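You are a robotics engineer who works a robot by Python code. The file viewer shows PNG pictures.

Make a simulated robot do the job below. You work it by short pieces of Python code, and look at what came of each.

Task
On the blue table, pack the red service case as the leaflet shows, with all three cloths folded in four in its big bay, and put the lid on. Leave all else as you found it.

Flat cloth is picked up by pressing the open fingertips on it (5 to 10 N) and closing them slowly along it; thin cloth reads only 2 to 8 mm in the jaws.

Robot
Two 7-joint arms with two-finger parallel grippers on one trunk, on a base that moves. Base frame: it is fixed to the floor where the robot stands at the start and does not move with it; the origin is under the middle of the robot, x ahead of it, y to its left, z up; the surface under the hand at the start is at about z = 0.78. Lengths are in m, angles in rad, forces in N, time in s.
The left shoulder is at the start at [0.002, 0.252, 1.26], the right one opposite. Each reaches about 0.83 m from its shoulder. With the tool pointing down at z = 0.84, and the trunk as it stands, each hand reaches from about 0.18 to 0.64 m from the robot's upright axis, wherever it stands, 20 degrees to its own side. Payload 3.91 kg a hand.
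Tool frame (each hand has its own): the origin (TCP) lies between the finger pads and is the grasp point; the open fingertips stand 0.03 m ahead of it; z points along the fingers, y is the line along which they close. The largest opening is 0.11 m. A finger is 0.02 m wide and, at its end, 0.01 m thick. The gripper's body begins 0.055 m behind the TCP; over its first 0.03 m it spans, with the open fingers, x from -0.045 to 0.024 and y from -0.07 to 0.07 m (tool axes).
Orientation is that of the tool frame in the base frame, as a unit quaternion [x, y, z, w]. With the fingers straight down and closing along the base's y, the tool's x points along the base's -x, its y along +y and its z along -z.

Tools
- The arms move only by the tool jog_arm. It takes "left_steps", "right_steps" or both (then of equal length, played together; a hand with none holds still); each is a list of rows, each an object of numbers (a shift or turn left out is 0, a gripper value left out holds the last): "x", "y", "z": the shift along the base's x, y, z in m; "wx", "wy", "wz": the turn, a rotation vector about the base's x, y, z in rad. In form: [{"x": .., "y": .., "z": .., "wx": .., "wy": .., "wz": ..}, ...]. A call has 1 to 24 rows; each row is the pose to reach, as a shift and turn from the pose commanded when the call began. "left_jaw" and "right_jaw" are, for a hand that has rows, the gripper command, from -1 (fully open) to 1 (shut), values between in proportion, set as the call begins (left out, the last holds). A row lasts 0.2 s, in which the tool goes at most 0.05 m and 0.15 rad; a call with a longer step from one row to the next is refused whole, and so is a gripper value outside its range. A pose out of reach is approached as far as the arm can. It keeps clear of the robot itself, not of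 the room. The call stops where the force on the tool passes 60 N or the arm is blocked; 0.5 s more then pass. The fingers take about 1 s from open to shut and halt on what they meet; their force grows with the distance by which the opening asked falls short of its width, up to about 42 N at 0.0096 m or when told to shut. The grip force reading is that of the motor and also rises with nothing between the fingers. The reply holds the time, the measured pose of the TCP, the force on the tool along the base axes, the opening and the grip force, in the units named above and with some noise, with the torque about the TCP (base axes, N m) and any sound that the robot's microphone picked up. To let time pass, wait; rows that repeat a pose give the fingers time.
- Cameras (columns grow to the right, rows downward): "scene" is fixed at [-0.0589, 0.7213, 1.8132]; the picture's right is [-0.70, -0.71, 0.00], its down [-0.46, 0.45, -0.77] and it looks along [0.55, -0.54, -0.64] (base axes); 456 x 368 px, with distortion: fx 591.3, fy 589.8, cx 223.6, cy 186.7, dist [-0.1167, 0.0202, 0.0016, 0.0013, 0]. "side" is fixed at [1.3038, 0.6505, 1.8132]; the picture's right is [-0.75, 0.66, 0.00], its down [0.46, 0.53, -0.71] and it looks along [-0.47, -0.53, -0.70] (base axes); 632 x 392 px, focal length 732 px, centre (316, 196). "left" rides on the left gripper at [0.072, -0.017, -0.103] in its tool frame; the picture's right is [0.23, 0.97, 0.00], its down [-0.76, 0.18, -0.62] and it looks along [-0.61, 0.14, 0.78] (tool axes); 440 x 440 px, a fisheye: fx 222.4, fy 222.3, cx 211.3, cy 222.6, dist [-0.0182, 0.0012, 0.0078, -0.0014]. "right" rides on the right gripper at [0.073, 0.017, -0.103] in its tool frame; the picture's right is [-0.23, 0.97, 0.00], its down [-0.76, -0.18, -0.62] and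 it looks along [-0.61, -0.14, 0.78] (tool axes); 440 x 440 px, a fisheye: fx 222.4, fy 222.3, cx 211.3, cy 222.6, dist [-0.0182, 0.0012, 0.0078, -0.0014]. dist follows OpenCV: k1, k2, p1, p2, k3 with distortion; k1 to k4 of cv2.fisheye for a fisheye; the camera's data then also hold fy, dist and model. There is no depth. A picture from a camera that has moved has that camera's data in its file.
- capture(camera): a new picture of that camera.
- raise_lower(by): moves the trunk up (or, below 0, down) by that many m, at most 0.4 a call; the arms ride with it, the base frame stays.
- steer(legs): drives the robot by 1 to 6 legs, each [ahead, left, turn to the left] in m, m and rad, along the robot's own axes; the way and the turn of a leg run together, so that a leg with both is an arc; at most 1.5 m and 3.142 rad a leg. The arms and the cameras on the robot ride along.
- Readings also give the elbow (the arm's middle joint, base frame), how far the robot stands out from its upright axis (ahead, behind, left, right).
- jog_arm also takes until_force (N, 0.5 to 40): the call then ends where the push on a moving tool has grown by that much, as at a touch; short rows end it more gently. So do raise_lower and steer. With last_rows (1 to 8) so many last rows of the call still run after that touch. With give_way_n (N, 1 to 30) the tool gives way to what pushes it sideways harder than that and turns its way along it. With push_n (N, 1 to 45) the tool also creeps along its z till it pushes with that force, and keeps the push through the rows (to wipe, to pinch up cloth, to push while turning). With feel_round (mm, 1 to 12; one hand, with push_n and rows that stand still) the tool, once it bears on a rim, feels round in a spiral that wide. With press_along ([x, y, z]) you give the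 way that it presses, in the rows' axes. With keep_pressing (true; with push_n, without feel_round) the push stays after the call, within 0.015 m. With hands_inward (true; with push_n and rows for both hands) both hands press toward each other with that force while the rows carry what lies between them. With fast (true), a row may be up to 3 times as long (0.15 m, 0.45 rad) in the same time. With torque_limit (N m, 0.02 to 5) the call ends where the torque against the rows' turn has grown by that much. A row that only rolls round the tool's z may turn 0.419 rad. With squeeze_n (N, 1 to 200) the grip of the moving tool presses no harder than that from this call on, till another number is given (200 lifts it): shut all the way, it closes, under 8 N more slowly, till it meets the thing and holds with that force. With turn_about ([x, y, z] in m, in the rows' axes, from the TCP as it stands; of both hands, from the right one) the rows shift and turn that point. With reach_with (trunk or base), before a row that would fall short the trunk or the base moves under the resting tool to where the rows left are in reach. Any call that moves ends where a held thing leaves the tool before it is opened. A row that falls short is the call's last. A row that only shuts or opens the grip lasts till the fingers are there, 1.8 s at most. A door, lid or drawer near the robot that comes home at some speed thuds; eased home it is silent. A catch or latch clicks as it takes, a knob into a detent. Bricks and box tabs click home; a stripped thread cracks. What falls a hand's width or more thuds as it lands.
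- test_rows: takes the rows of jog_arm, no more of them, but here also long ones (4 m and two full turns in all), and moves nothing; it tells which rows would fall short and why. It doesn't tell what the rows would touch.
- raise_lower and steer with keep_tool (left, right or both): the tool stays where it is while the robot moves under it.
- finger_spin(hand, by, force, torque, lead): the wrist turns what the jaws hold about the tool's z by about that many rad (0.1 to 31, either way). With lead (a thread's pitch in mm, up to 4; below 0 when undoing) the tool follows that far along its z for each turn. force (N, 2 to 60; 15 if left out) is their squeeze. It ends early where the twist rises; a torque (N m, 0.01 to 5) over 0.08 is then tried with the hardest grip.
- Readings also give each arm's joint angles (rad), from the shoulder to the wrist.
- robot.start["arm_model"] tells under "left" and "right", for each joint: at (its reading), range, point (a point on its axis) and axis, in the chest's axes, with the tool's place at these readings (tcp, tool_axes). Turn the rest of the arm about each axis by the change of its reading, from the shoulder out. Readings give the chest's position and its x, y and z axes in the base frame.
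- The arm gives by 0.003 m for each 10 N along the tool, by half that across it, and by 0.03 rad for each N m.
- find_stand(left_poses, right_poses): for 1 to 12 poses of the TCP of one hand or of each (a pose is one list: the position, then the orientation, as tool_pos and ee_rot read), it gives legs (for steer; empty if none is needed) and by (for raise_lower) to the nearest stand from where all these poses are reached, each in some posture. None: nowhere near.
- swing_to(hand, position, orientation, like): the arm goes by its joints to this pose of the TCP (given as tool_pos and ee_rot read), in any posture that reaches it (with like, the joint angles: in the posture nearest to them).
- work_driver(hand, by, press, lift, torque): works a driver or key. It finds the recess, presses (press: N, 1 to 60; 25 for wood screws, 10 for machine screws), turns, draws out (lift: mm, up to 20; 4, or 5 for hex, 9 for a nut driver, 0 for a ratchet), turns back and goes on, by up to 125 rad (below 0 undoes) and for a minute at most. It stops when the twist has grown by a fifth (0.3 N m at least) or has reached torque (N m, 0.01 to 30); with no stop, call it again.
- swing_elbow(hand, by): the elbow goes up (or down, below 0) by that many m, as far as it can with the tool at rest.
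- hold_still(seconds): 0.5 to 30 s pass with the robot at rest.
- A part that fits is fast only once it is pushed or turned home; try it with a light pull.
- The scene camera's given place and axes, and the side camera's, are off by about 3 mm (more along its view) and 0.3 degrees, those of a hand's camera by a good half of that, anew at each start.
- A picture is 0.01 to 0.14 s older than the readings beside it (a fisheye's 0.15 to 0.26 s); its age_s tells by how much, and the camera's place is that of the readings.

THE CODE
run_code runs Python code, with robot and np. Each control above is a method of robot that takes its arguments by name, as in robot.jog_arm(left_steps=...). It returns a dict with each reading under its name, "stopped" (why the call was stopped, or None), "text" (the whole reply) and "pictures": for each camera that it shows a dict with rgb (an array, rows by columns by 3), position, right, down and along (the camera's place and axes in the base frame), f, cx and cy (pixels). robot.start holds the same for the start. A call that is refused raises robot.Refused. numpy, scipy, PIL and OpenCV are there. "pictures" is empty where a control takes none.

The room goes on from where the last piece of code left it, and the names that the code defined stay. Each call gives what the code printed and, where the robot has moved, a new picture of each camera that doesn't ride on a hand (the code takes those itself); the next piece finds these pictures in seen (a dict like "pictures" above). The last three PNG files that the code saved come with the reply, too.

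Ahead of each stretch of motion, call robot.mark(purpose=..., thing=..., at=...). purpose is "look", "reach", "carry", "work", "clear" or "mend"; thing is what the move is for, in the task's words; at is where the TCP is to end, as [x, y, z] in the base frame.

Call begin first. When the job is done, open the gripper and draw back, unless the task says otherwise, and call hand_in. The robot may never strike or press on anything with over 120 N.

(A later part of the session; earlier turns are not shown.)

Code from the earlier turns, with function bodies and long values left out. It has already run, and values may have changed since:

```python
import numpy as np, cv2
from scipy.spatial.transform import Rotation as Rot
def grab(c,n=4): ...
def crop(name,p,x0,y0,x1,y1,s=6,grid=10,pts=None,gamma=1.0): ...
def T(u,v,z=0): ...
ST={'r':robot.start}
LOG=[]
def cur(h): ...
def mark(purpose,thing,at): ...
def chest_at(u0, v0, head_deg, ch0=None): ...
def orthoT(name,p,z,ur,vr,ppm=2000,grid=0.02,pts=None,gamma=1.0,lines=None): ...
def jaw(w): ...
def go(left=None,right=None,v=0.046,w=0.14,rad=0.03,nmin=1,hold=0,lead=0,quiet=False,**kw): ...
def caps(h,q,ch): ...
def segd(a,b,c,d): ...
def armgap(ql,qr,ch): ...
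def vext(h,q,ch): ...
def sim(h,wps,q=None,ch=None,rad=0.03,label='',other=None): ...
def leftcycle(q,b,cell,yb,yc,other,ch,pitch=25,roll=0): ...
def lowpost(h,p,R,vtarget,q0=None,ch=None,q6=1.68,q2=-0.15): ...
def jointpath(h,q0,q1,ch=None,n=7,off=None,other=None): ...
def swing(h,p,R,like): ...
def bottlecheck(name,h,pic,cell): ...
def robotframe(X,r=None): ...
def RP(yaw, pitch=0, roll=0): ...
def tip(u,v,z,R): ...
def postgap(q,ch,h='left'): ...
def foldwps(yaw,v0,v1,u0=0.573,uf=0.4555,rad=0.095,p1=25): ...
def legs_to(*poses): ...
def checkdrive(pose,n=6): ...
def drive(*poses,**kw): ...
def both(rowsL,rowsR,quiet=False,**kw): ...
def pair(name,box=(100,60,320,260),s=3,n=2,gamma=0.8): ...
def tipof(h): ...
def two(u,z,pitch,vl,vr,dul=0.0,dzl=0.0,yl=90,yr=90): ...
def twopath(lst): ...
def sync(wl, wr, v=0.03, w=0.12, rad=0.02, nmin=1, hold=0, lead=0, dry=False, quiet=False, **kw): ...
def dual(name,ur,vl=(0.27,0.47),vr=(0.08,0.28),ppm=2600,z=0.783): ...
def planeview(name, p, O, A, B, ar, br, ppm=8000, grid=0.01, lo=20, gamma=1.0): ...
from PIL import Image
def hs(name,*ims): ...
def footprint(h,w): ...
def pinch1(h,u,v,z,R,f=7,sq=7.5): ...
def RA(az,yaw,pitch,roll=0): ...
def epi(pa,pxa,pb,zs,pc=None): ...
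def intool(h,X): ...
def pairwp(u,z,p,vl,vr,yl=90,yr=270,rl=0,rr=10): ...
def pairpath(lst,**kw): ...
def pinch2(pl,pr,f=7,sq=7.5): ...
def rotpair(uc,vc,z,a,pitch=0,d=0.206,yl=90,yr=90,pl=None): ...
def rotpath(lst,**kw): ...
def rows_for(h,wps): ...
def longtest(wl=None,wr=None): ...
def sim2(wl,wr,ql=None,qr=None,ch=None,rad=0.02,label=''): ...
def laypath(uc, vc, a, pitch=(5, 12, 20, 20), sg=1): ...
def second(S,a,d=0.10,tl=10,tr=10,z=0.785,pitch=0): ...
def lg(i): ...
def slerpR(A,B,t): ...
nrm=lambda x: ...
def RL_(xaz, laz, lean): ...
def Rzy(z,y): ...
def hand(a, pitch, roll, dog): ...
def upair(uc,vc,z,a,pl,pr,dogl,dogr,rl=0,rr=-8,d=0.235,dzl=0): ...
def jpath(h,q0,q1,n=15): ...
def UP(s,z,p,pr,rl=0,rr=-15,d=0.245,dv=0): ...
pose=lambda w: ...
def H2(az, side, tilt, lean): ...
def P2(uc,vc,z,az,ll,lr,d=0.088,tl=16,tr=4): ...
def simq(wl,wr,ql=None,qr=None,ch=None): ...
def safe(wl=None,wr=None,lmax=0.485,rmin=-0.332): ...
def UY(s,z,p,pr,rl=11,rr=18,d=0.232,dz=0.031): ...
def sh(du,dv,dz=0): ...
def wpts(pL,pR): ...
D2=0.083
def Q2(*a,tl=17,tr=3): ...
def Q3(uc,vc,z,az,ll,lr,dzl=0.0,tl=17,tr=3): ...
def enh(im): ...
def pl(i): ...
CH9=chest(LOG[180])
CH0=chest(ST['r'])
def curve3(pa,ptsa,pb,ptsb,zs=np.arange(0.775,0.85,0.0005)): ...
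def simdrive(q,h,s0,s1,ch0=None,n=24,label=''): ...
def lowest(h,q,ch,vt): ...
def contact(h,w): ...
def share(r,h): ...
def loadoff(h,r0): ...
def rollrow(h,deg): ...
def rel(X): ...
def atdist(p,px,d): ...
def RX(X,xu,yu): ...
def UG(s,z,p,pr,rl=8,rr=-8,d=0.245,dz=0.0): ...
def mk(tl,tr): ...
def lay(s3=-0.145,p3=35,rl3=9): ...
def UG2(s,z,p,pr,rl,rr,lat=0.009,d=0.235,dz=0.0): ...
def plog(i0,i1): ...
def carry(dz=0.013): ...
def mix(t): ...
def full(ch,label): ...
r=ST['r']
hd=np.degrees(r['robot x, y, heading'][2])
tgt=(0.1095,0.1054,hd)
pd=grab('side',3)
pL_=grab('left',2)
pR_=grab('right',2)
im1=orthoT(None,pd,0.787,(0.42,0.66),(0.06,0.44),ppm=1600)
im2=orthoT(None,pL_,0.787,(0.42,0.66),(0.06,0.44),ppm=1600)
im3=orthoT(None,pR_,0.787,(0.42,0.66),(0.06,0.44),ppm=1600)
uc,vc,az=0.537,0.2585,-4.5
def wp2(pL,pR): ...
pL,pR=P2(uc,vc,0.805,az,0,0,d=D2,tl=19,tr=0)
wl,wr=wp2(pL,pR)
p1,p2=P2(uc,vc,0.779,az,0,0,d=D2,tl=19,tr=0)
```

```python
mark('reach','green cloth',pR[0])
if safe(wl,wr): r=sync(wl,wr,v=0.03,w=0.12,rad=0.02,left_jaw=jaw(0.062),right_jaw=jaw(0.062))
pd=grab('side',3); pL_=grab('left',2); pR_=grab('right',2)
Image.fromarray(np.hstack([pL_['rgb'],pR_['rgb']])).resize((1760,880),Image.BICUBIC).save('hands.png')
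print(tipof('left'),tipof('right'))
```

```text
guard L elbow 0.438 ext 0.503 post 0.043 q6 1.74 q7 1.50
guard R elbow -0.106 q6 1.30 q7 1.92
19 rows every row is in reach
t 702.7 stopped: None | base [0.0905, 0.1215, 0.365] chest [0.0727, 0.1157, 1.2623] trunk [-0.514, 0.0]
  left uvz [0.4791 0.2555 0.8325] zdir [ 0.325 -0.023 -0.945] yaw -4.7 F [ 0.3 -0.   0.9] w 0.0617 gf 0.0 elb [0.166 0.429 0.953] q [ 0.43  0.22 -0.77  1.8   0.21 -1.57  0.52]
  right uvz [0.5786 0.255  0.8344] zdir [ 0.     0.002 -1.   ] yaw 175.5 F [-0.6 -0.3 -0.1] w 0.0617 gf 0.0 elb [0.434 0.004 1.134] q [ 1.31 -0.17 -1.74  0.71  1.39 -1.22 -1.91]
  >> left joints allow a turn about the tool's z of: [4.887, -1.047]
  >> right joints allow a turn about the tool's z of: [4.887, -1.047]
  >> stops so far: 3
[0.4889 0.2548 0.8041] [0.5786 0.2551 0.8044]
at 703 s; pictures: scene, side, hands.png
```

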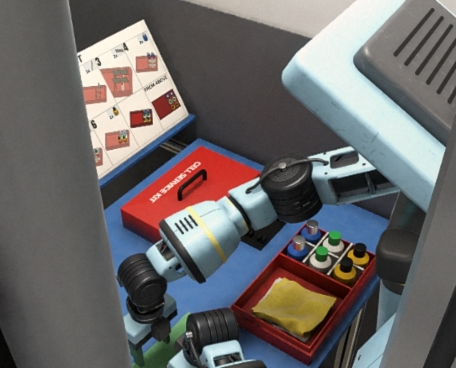

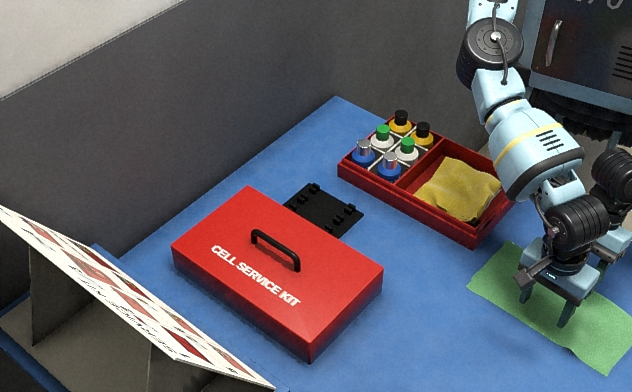

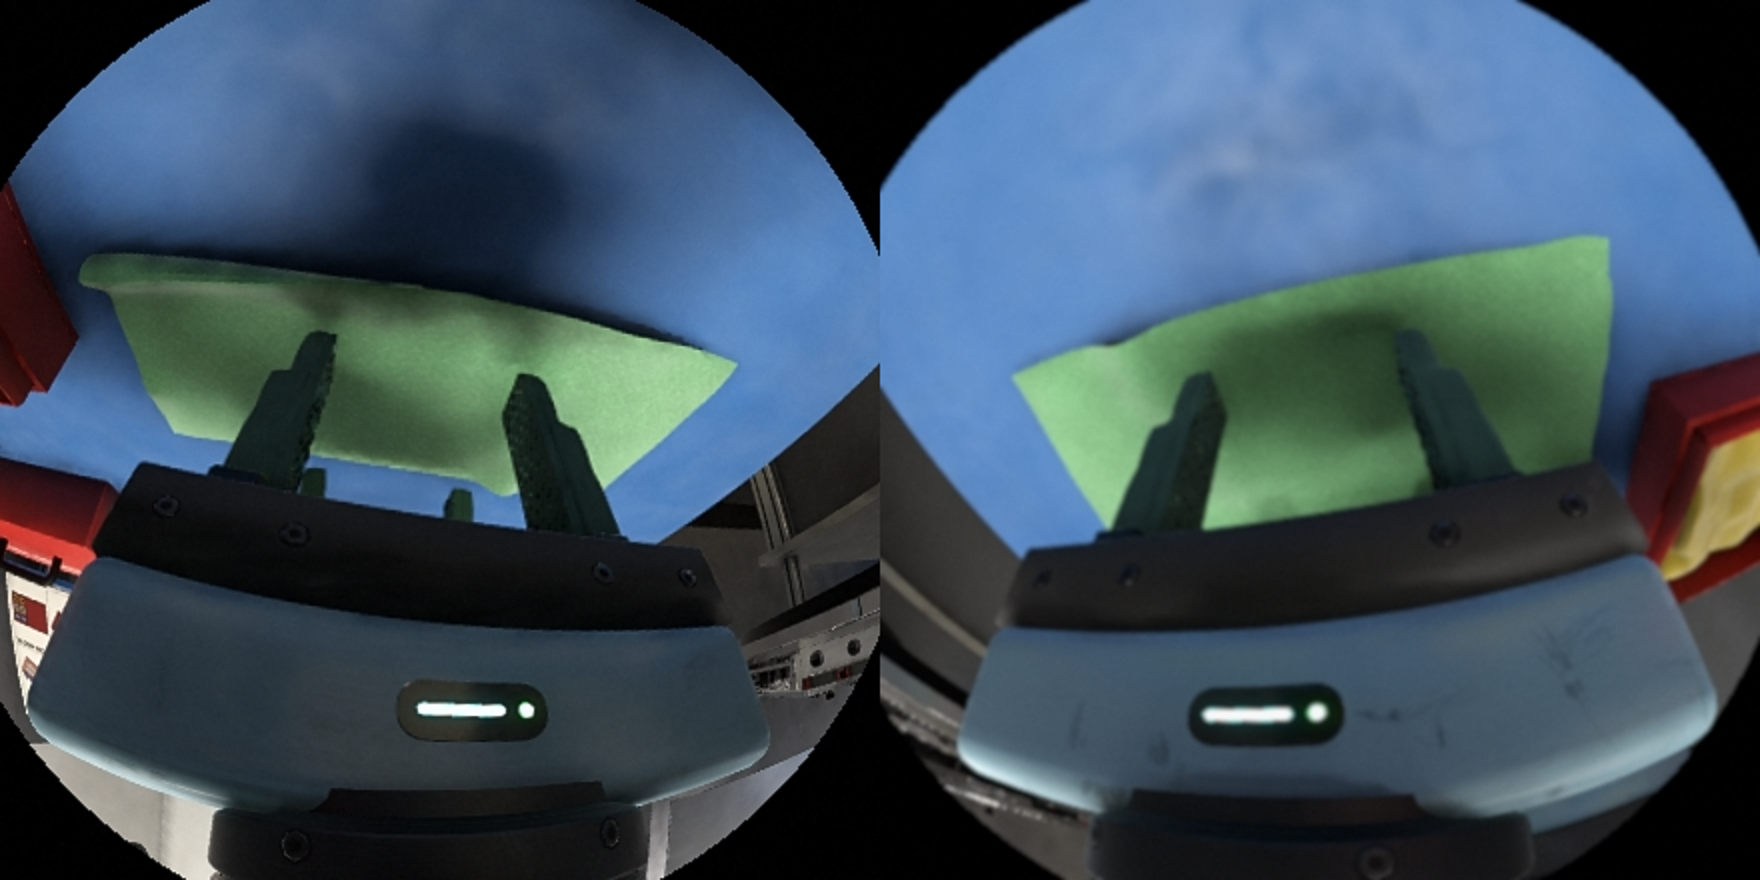

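```python
im1=orthoT(None,pL_,0.786,(0.43,0.63),(0.09,0.43),ppm=2600,lines=footprint('left',0.062))
im2=orthoT(None,pR_,0.786,(0.43,0.63),(0.09,0.43),ppm=2600,lines=footprint('right',0.062))
im3=orthoT(None,pd,0.786,(0.43,0.63),(0.09,0.43),ppm=2600,lines=footprint('right',0.062))
Image.fromarray(np.vstack([np.hstack([im1,im2]),np.hstack([im3,im3*0])])).save('o.png')
```

```text
at 703 s; pictures: o.png
```

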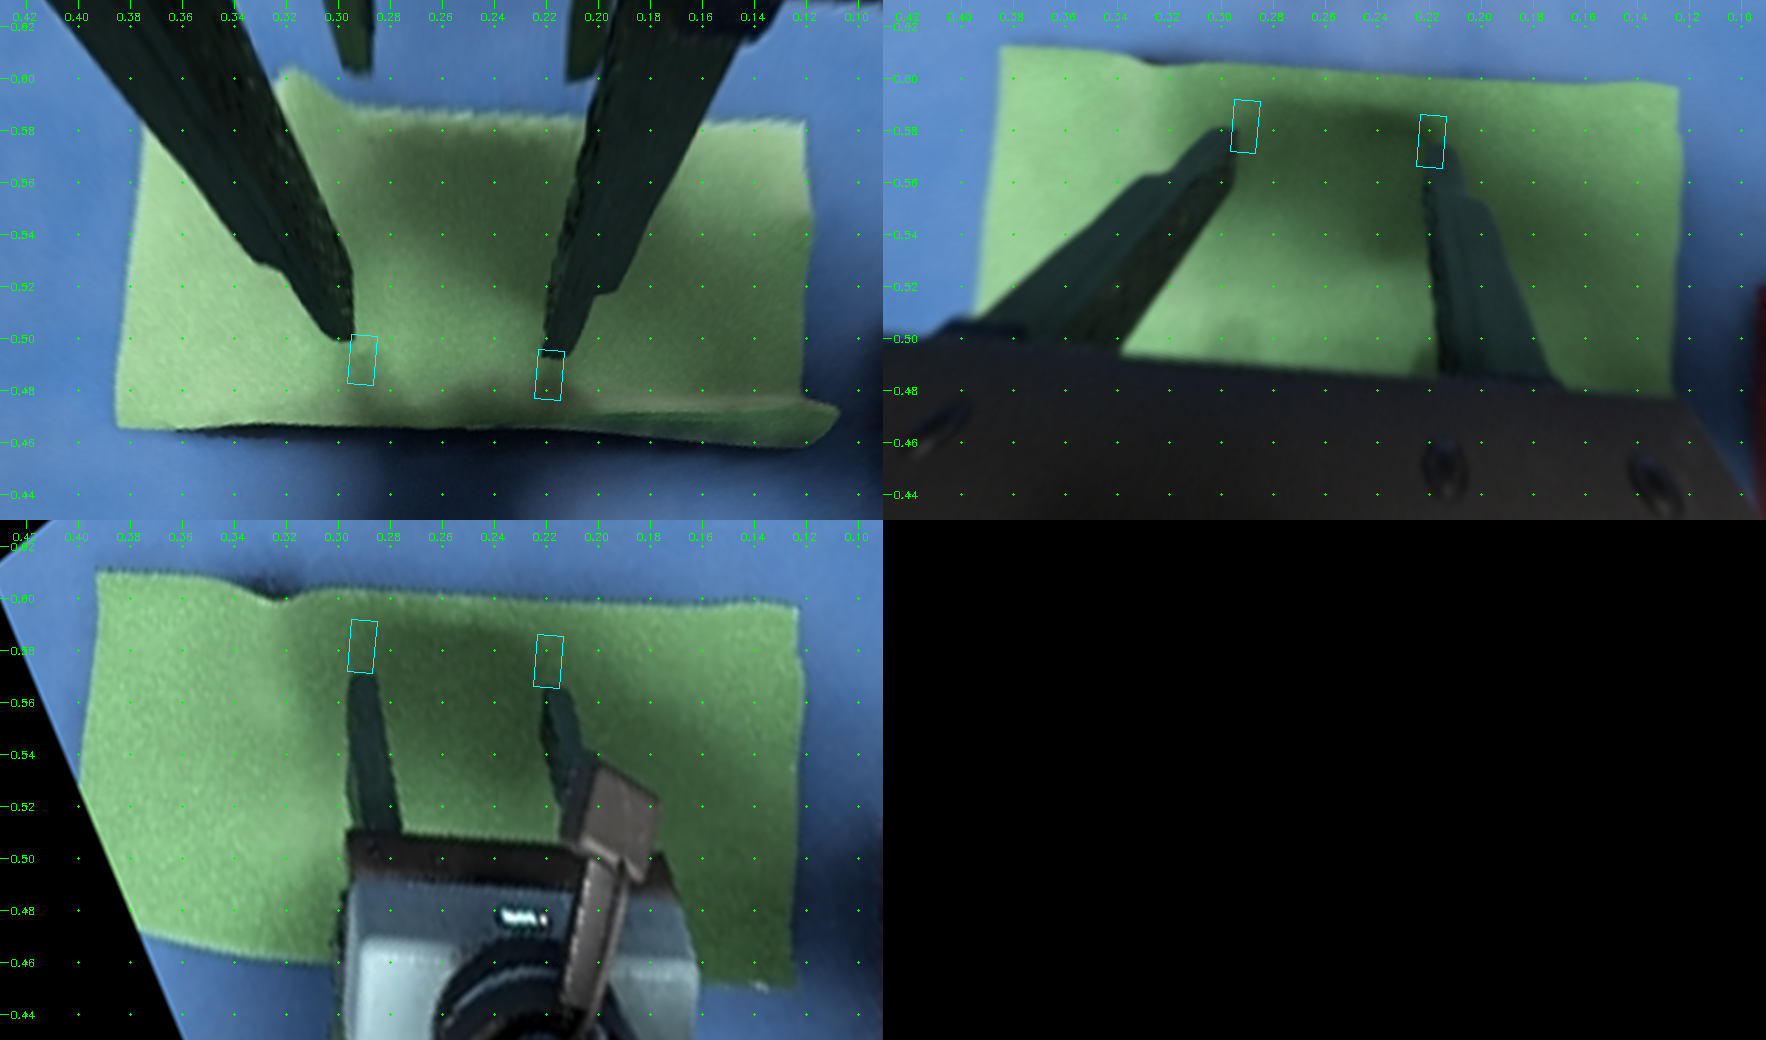

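```python
D2=0.082; uc,vc=0.5385,0.258
pL=P2(uc,vc,0.789,az,0,0,d=D2,tl=19,tr=0)[0]; pR=P2(uc,vc,0.7855,az,0,0,d=D2,tl=19,tr=0)[1]
mark('reach','green cloth',pR[0])
go(left=[pL],right=[pR],v=0.02,quiet=True); r0=ST['r']
rows=[dict(z=-0.001) for i in range(4)]
both(rows,rows,push_n=6.5)
print(tipof('left'),tipof('right'),loadoff('left',r0),loadoff('right',r0))
```

```text
t 704.4 stopped: None | base [0.0905, 0.1215, 0.365] chest [0.0715, 0.1153, 1.2626] trunk [-0.514, 0.0]
  left uvz [0.483  0.2545 0.8136] zdir [ 0.328 -0.03  -0.944] yaw -4.7 F [-1.1  0.5  7.4] w 0.0617 gf 0.1 elb [0.164 0.425 0.952] q [ 0.42  0.21 -0.77  1.73  0.21 -1.5   0.51]
  right uvz [0.5801 0.2551 0.8112] zdir [ 0.006  0.003 -1.   ] yaw 175.5 F [ 0.3 -1.1  9.3] w 0.0617 gf 0.1 elb [0.419 0.021 1.121] q [ 1.25 -0.23 -1.73  0.56  1.38 -1.18 -1.99]
  >> left joints allow a turn about the tool's z of: [2.967, -1.047]
  >> right joints allow a turn about the tool's z of: [5.061, -0.873]
  >> stops so far: 3
[0.4929 0.2536 0.7853] [0.5803 0.2552 0.7812] (np.float64(6.5), np.float64(-0.027721086383879098), np.float64(-0.16290275521037018)) (np.float64(9.4), np.float64(0.002899933997061847), np.float64(-0.21528655485260603))
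at 704 s; pictures: scene, side
```

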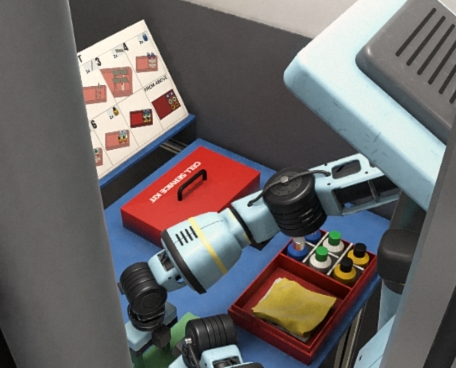

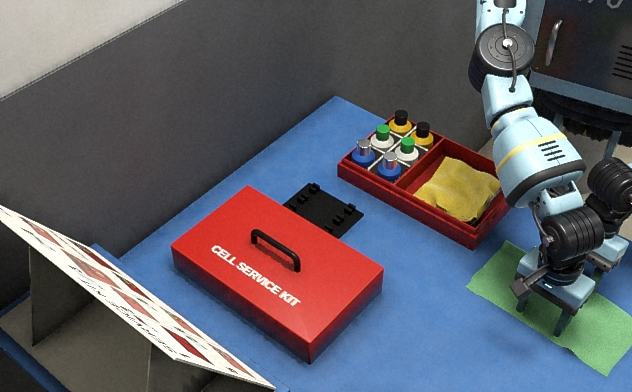

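```python
def lo(h,r,r0):
    R=Rot.from_quat(r[h+'_ee_rot']); F=np.array(r[h+'_force'])-np.array(r0[h+'_force']); M=np.array(r[h+'_torque'])-np.array(r0[h+'_torque'])
    y=R.apply([0,1,0]); ax=np.cross(y,[0,0,1.]); ax/=np.linalg.norm(ax); Mc=M-np.cross(R.apply([0,0,0.03]),F); return np.round([F[2],(Mc@ax)/F[2],np.degrees(np.arcsin(y[2]))],4)
for i in(171,207):
    print(i,lo('left',LOG[i],LOG[i-1]),lo('right',LOG[i],LOG[i-1]))
for i in range(218,len(LOG)):
    for h in('left','right'):
        if LOG[i][h+'_force'][2]>3 and LOG[i][h+'_gripper_width']>0.02:
            j=i
            while LOG[j][h+'_force'][2]>2: j-=1
            print(i,h,lo(h,LOG[i],LOG[j]),LOG[i][h+'_gripper_width'],LOG[min(i+1,len(LOG)-1)][h+'_gripper_width'])
```

```text
171 [ 7.     -0.0148 -0.3047] [11.4    -0.0201 -0.0427]
207 [ 6.4    -0.0389  0.036 ] [ 8.3    -0.0051  0.0339]
225 left [ 8.     -0.0169 -0.1178] 0.036 0.0
230 left [ 7.6    -0.0131 -0.4691] 0.0422 0.0
235 left [ 9.     -0.0173 -0.2126] 0.0577 0.0577
236 left [ 5.7     0.018  -0.4965] 0.0577 0.0577
237 left [ 9.5     0.0105 -0.4126] 0.0577 0.0022
268 left [ 6.5    -0.0277 -0.1629] 0.0617 0.0617
268 right [ 9.4     0.0029 -0.2153] 0.0617 0.0617
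at 704 s; pictures: none, as the robot has not moved
```

```python
mark('work','green cloth',cur('right')[0])
rl_=rollrow('left',0.4)
both([rl_,rl_],[{},{}],push_n=6.5,left_jaw=1.0,right_jaw=1.0,squeeze_n=7.5)
pd=grab('side',3); pL_=grab('left',2); pR_=grab('right',2)
crop('side.png',pd,440,200,632,392,s=5,grid=20)
Image.fromarray(np.hstack([pL_['rgb'],pR_['rgb']])).resize((1760,880),Image.BICUBIC).save('hands.png')
```

```text
t 707.3 stopped: None | base [0.0905, 0.1215, 0.365] chest [0.072, 0.1155, 1.2622] trunk [-0.514, 0.0]
  left uvz [0.4841 0.2543 0.8134] zdir [ 0.328 -0.033 -0.944] yaw -4.4 F [ 0.2 -0.2  5.8] w 0.0217 gf 1.4 elb [0.164 0.425 0.951] q [ 0.42  0.21 -0.77  1.73  0.21 -1.5   0.51]
  right uvz [0.5797 0.2561 0.8116] zdir [-0.002 -0.002 -1.   ] yaw 175.8 F [-0.1 -0.7  4.7] w 0.0205 gf 2.0 elb [0.417 0.023 1.121] q [ 1.25 -0.24 -1.72  0.55  1.38 -1.19 -2.01]
  >> left joints allow a turn about the tool's z of: [2.967, -1.047]
  >> right joints allow a turn about the tool's z of: [5.061, -0.873]
  >> stops so far: 3
at 707 s; pictures: scene, side, side.png, hands.png
```

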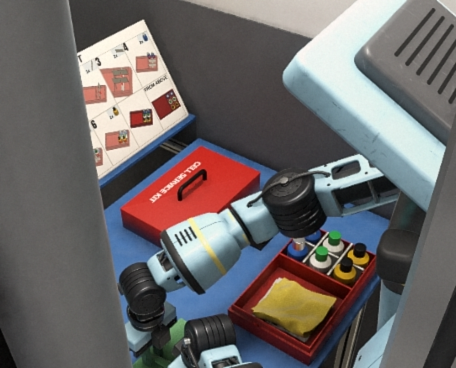

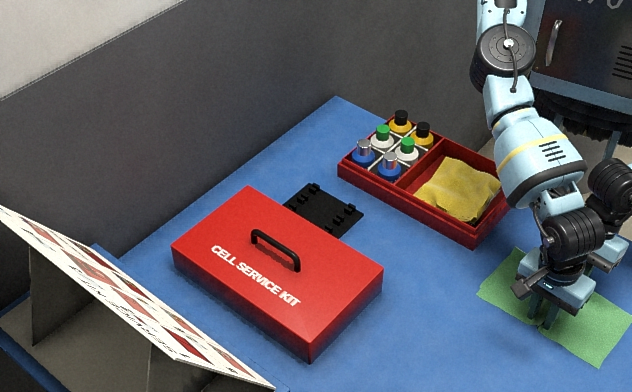

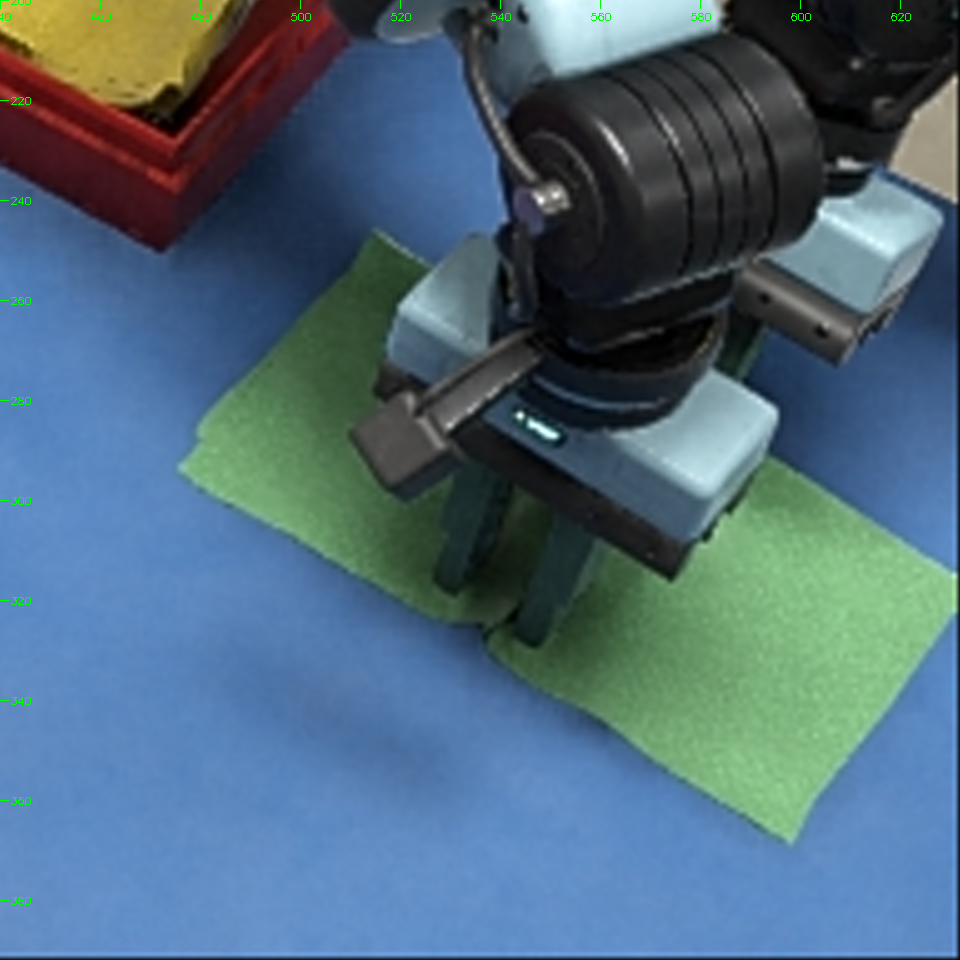

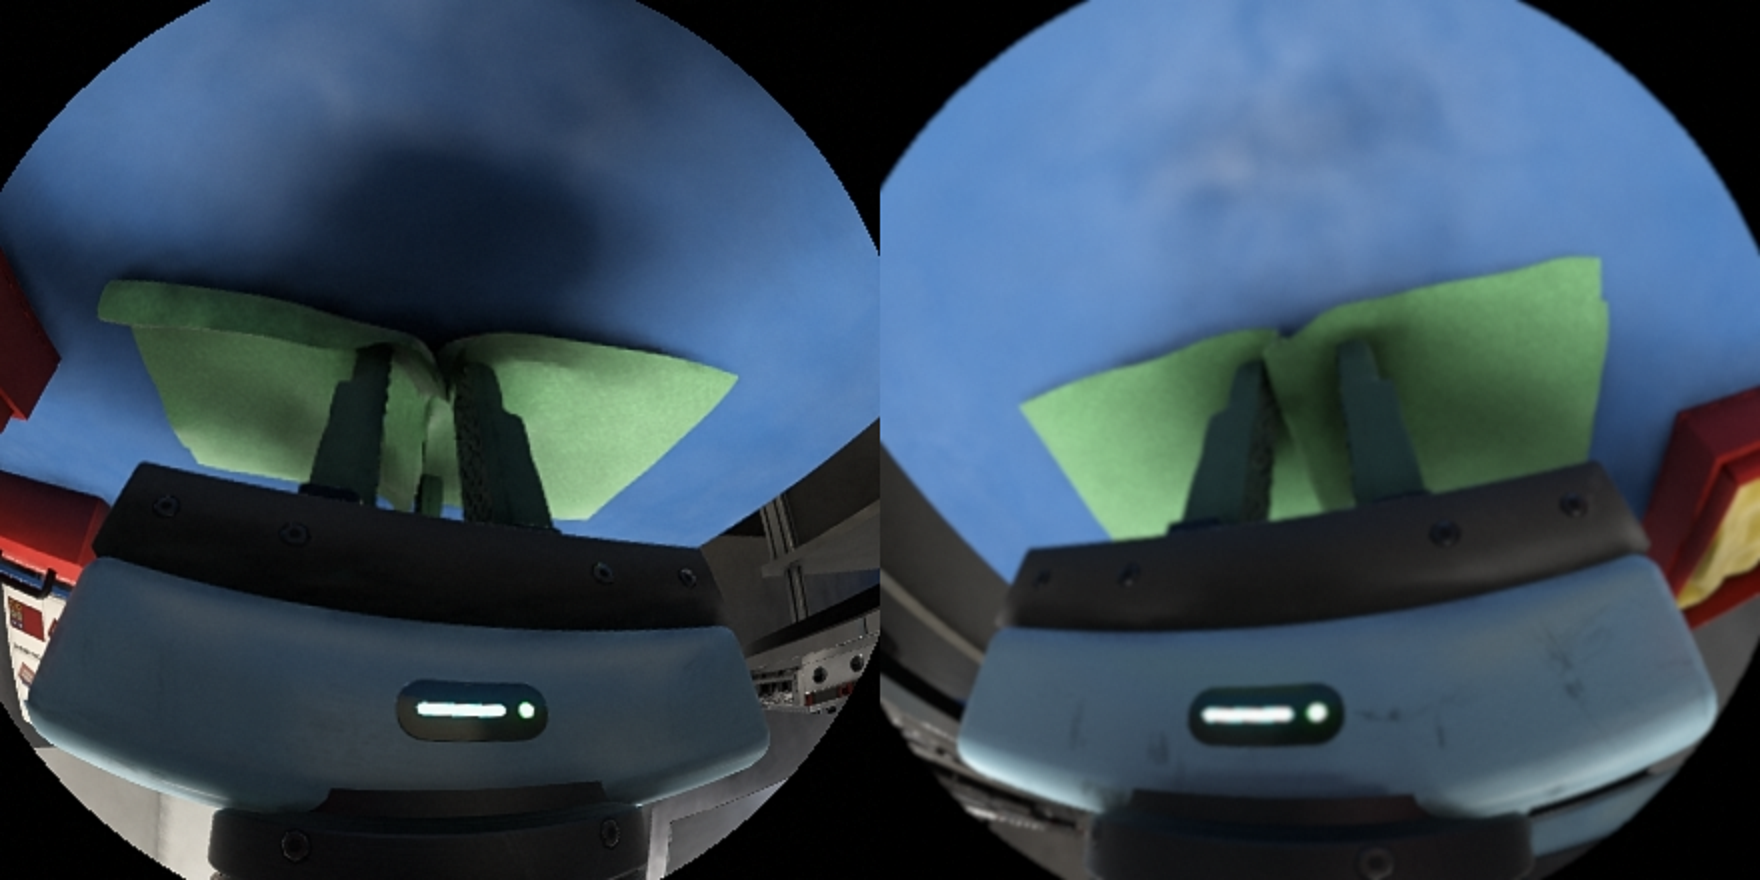

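```python
r=robot.capture(camera='left'); print({k:v for k,v in r.items() if k in('clock','left_gripper_width','right_gripper_width','left_gripper_force','right_gripper_force','left_force','right_force')}); print(r['text'][:600])
pL_=grab('left',2); pR_=grab('right',2)
Image.fromarray(np.hstack([pL_['rgb'],pR_['rgb']])).resize((1760,880),Image.BICUBIC).save('hands.png')
```

```text
{}
taken
at 707 s; pictures: hands.png
```

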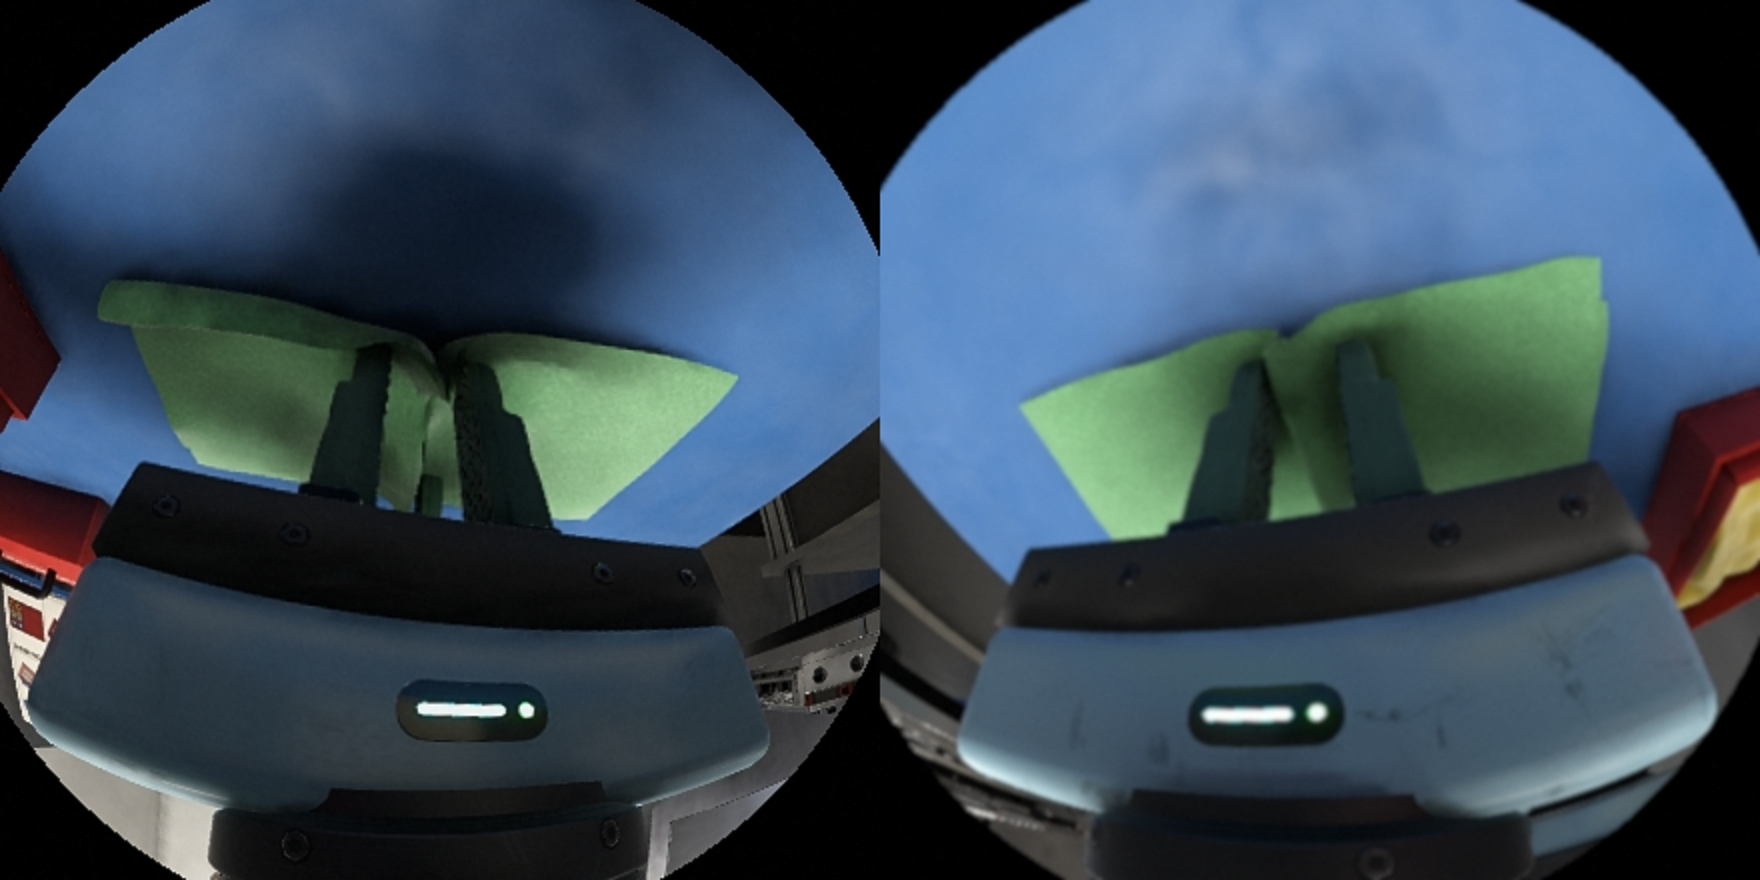

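```python
both([{},{}],[{},{}],push_n=6,left_jaw=1.0,right_jaw=1.0,squeeze_n=7.9)
pd=grab('side',3); pL_=grab('left',2); pR_=grab('right',2)
crop('side.png',pd,440,200,632,392,s=5,grid=20)
Image.fromarray(np.hstack([pL_['rgb'],pR_['rgb']])).resize((1760,880),Image.BICUBIC).save('hands.png')
```

```text
t 708.3 stopped: None | base [0.0905, 0.1215, 0.365] chest [0.0722, 0.1154, 1.2621] trunk [-0.514, 0.0]
  left uvz [0.4837 0.2543 0.8134] zdir [ 0.331 -0.037 -0.943] yaw -4.6 F [ 0.6 -0.5  6.5] w 0.0074 gf 6.0 elb [0.163 0.425 0.951] q [ 0.42  0.21 -0.77  1.74  0.21 -1.5   0.51]
  right uvz [0.5794 0.2557 0.8115] zdir [ 0.002 -0.    -1.   ] yaw 175.5 F [-0.9  0.   2.7] w 0.0059 gf 1.3 elb [0.419 0.021 1.121] q [ 1.25 -0.23 -1.73  0.57  1.37 -1.19 -1.99]
  >> left joints allow a turn about the tool's z of: [2.967, -1.047]
  >> right joints allow a turn about the tool's z of: [5.061, -0.873]
  >> stops so far: 3
at 708 s; pictures: scene, side, side.png, hands.png
```

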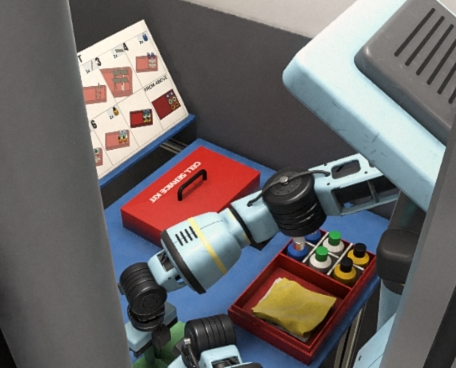

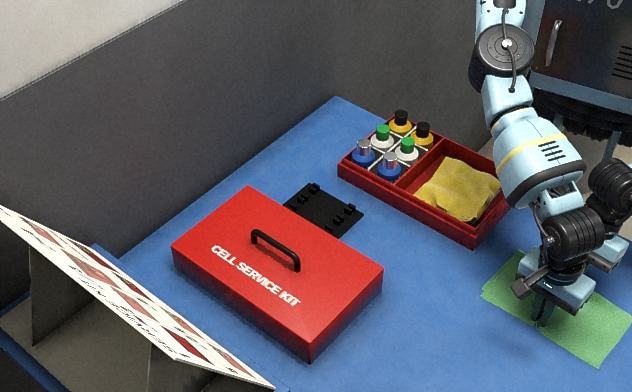

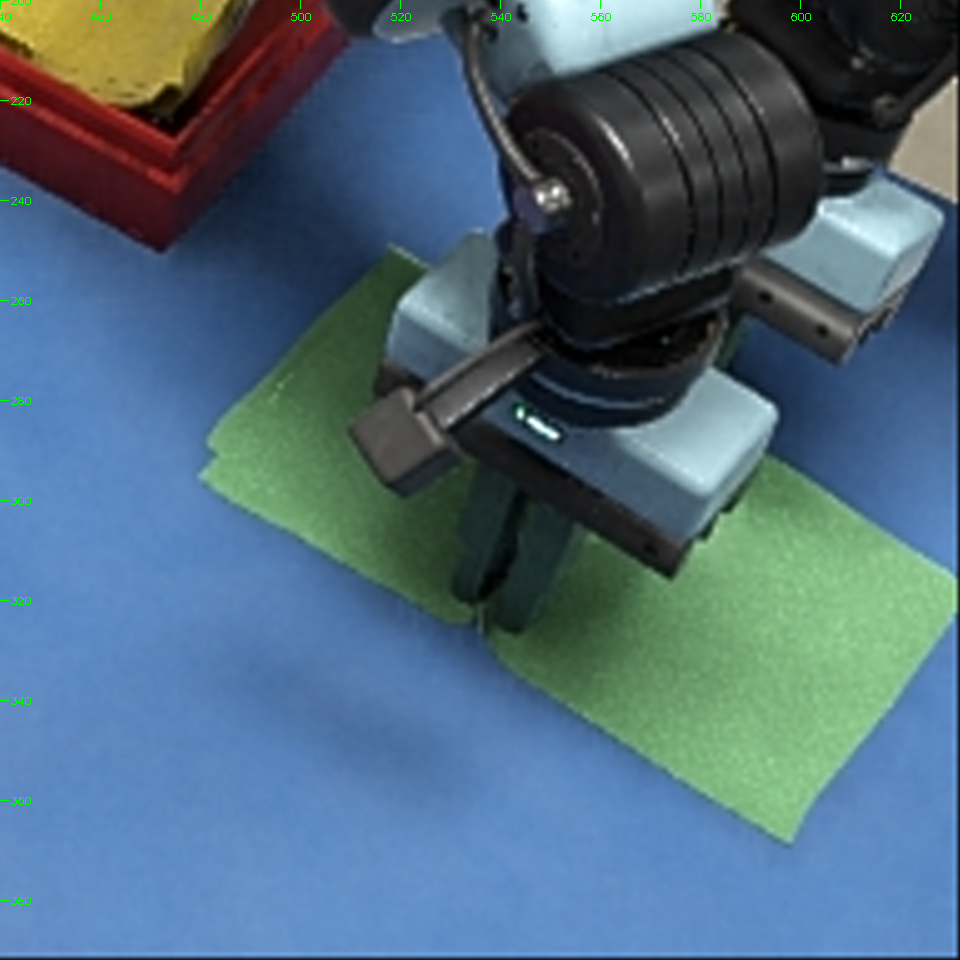

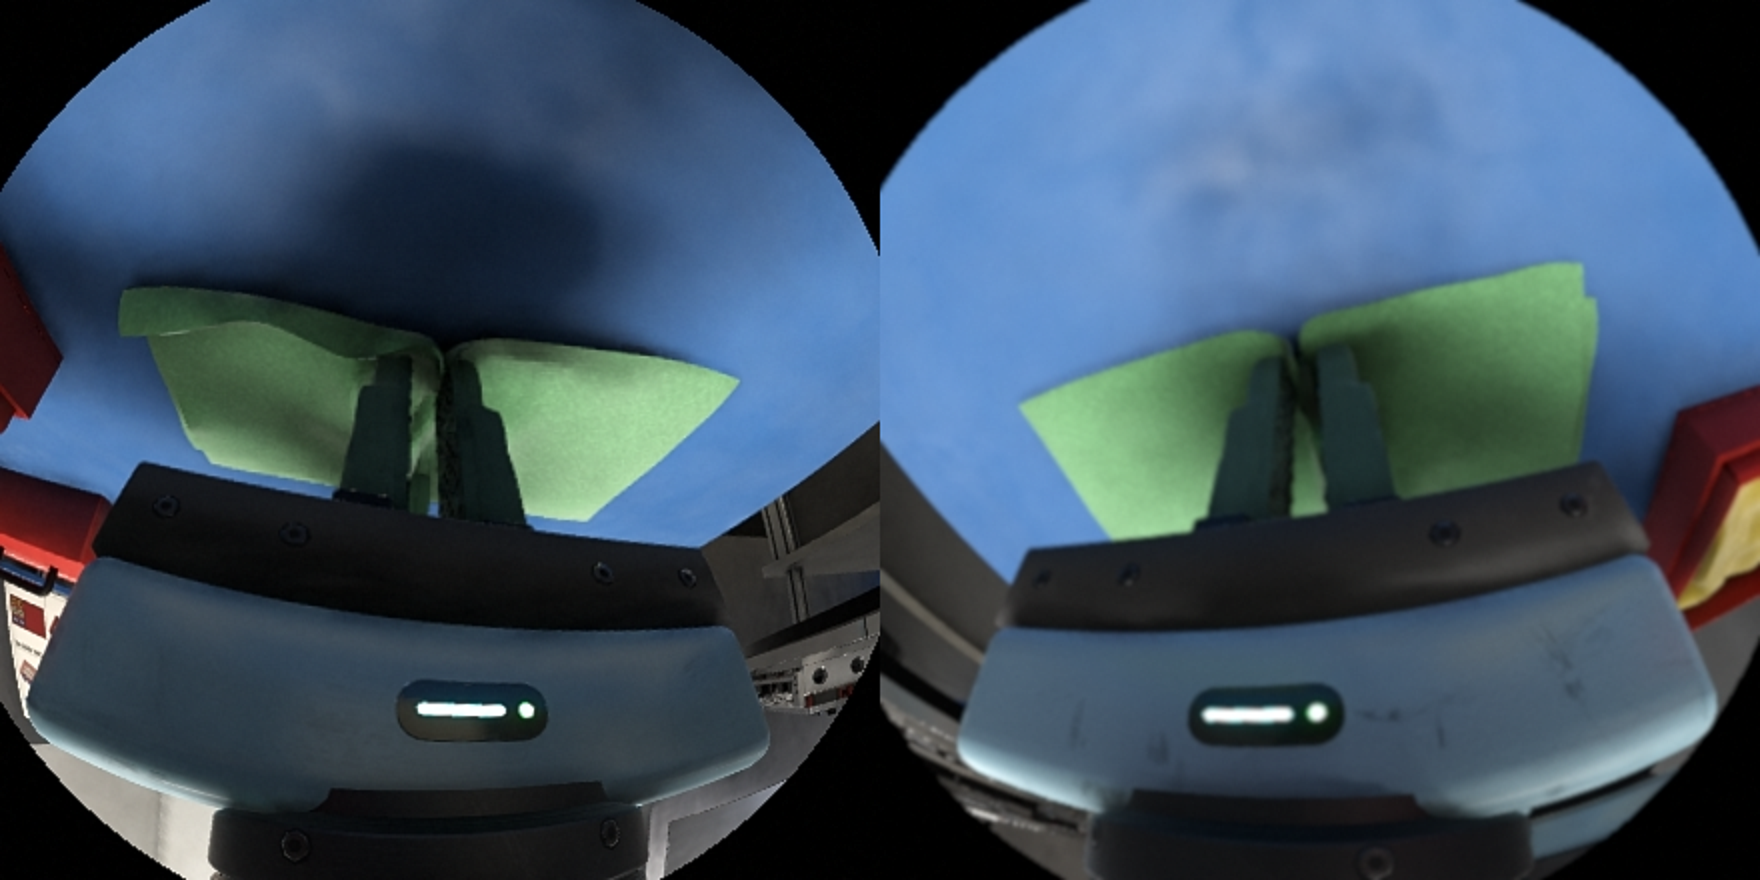

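```python
both([{},{}],[{},{}],left_jaw=1.0,right_jaw=1.0,squeeze_n=18)
def carry(dz=0.013):
    C=[Q3(uc-0.005,vc-0.018,0.86,-4,-11,0,tl=19,tr=1),Q3(0.49,0.165,0.955,-2,-26,-5),Q3(0.455,0.085,0.970,-1,-26,-9),Q3(0.42,-0.01,0.970,0,-26,-14),Q3(0.412,-0.07,0.94+dz,0,-25,-18,.003),Q3(0.411,-0.094,0.922+dz,0,-24,-19,.005)]
    L=[Q3(0.411,-0.088,0.896+dz,0,-24,-19,.008),Q3(0.411,-0.03,0.883+dz,0,-22,-18,.007),Q3(0.411,0.006,0.857+dz,0,-19,-16,.004),Q3(0.411,0.033,0.823+dz,0,-16,-15,.002)]
    return C,L
C,L=carry(); wl=[c[0] for c in C]; wr=[c[1] for c in C]
simq(wl,wr); print(safe(wl,wr)); longtest(wl+[c[0] for c in L],wr+[c[1] for c in L])
pL_=grab('left',2); pR_=grab('right',2)
Image.fromarray(np.hstack([pL_['rgb'],pR_['rgb']])).resize((1760,880),Image.BICUBIC).save('hands.png')
```

```text
t 709.4 stopped: None | base [0.0905, 0.1215, 0.365] chest [0.0722, 0.1155, 1.2621] trunk [-0.514, 0.0]
  left uvz [0.4845 0.2547 0.8135] zdir [ 0.327 -0.039 -0.944] yaw -4.5 F [1.7 0.2 5.5] w 0.0053 gf 18.7 elb [0.164 0.425 0.951] q [ 0.42  0.21 -0.76  1.73  0.21 -1.5   0.51]
  right uvz [0.5796 0.2557 0.8115] zdir [ 0.001  0.006 -1.   ] yaw 175.6 F [-1.4 -0.5  4.5] w 0.0034 gf 17.7 elb [0.419 0.02  1.121] q [ 1.25 -0.23 -1.73  0.57  1.37 -1.18 -1.99]
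  >> left joints allow a turn about the tool's z of: [2.967, -1.047]
  >> right joints allow a turn about the tool's z of: [5.061, -0.873]
  >> stops so far: 3
L [ 0.43  0.2  -0.65  1.93  0.39 -1.65  0.53] [0.17 0.43 0.95] 0.000 | R [ 1.4  -0.03 -1.69  1.    1.4  -1.32 -1.8 ] [ 0.46 -0.04  1.16] 0.000 gap 0.022
L [ 0.5   0.16 -0.7   2.15  0.61 -1.77  0.85] [0.19 0.42 0.96] 0.000 | R [ 1.56  0.23 -1.65  1.51  1.5  -1.54 -1.61] [ 0.49 -0.12  1.21] 0.000 gap 0.022
L [ 0.61  0.07 -0.98  2.17  0.52 -1.77  1.15] [0.23 0.39 0.97] 0.000 | R [ 1.6   0.43 -1.68  1.82  1.51 -1.61 -1.51] [ 0.49 -0.19  1.23] 0.000 gap 0.022
L [ 0.62 -0.14 -1.19  2.04  0.36 -1.77  1.32] [0.23 0.32 0.98] 0.000 | R [ 1.62  0.66 -1.74  2.1   1.49 -1.66 -1.48] [ 0.47 -0.26  1.23] 0.000 gap 0.023
L [ 0.61 -0.28 -1.29  1.85  0.29 -1.71  1.36] [0.23 0.27 0.99] 0.000 | R [ 1.61  0.8  -1.81  2.19  1.42 -1.68 -1.51] [ 0.45 -0.3   1.23] 0.000 gap 0.023
L [ 0.61 -0.33 -1.32  1.74  0.26 -1.66  1.37] [0.23 0.25 0.99] 0.000 | R [ 1.58  0.86 -1.85  2.2   1.35 -1.66 -1.55] [ 0.44 -0.32  1.22] 0.000 gap 0.023
guard L elbow 0.428 ext 0.493 post 0.048 q6 1.77 q7 1.37
guard R elbow -0.319 q6 1.67 q7 1.99
True
TEST: every row is in reach
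at 709 s; pictures: scene, side, hands.png
```

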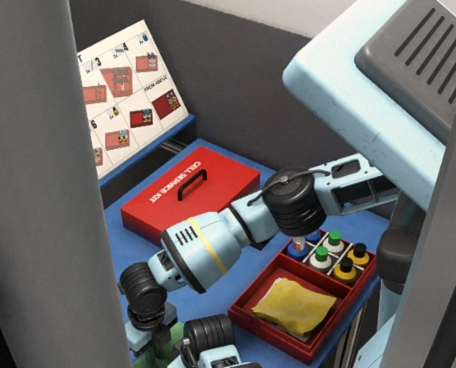

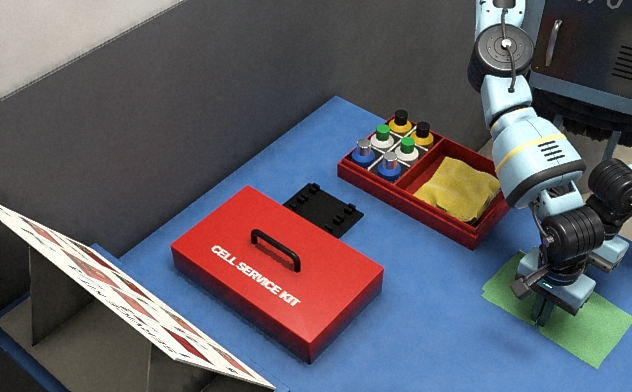

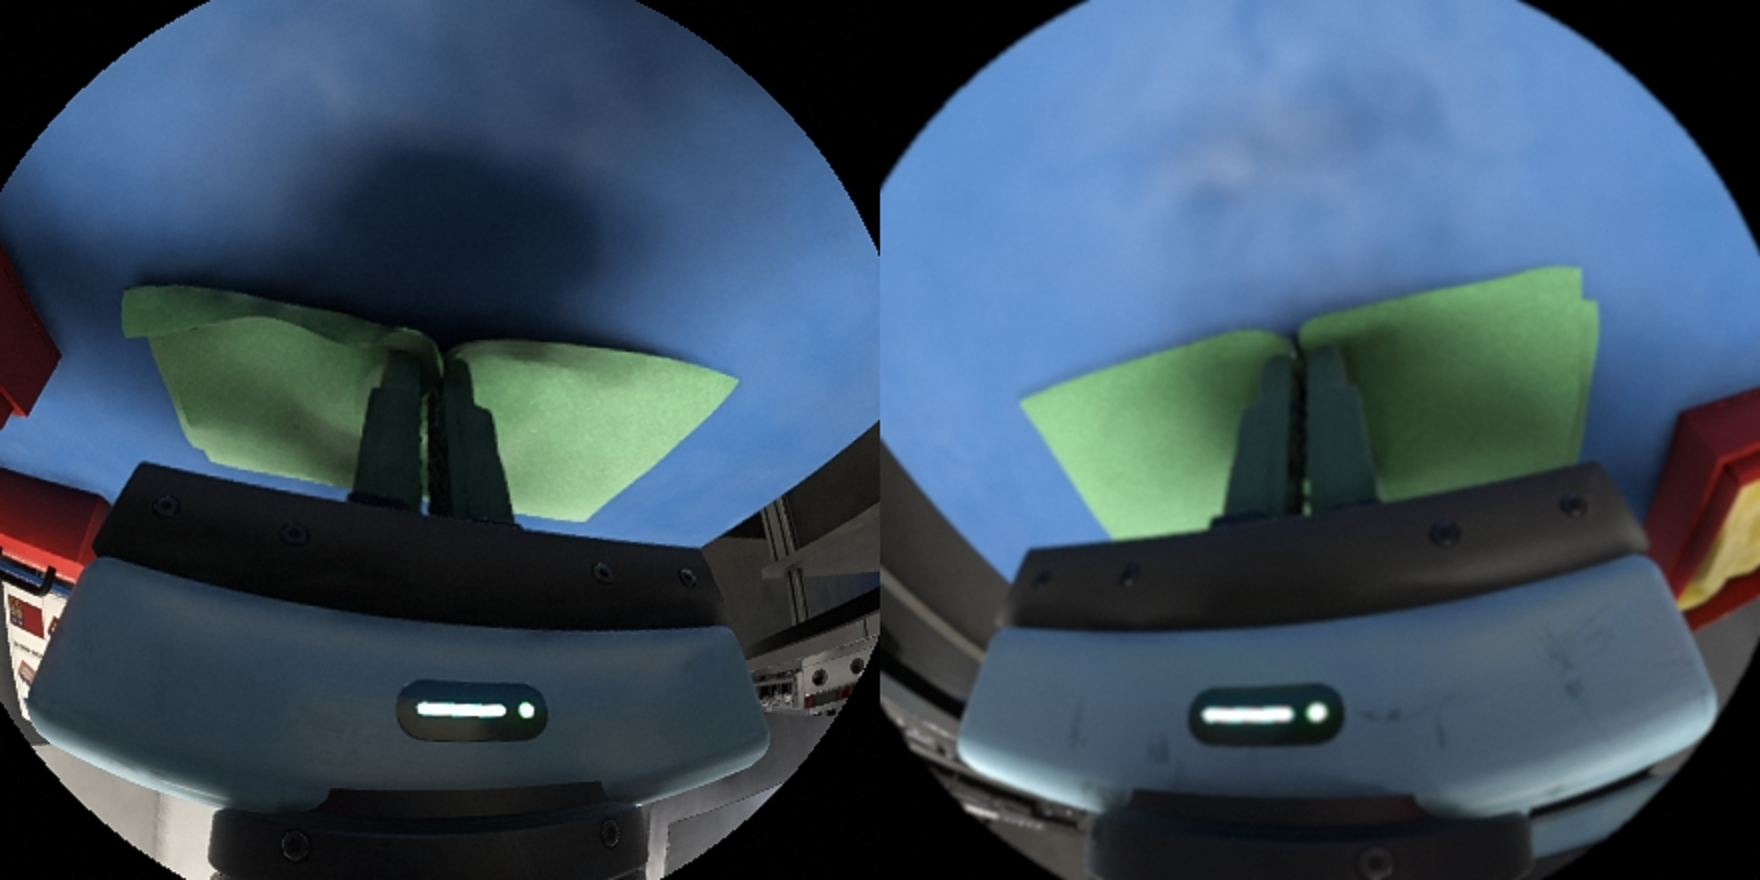

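```python
mark('carry','green cloth',L[-1][1][0])
if safe(wl[:2],wr[:2]): r=sync(wl[:2],wr[:2],v=0.022,rad=0.025)
pd=grab('side',3); pL_=grab('left',2); pR_=grab('right',2); ps=grab('scene',2)
crop('side.png',pd,420,110,632,330,s=4,grid=20)
Image.fromarray(np.hstack([pL_['rgb'],pR_['rgb']])).resize((1760,880),Image.BICUBIC).save('hands.png')
```

```text
guard L elbow 0.428 ext 0.493 post 0.048 q6 1.77 q7 0.84
guard R elbow -0.118 q6 1.54 q7 1.99
11 rows every row is in reach
t 712.1 stopped: None | base [0.0905, 0.1215, 0.365] chest [0.073, 0.116, 1.2621] trunk [-0.514, 0.0]
  left uvz [0.4332 0.173  0.9777] zdir [ 0.275 -0.425 -0.862] yaw -1.9 F [2.4 0.  0.8] w 0.0028 gf 16.1 elb [0.175 0.375 0.947] q [ 0.41  0.04 -0.6   2.15  0.5  -1.85  0.72]
  right uvz [0.5324 0.1651 0.982 ] zdir [-0.053 -0.089 -0.995] yaw 178.0 F [-2.5 -0.4 -0.9] w 0.0034 gf 18.0 elb [ 0.491 -0.12   1.209] q [ 1.55  0.23 -1.64  1.51  1.48 -1.55 -1.61]
  >> left joints allow a turn about the tool's z of: [5.934, -0.524]
  >> right joints allow a turn about the tool's z of: [4.712, -1.396]
  >> stops so far: 3
at 713 s; pictures: scene, side, side.png, hands.png
```

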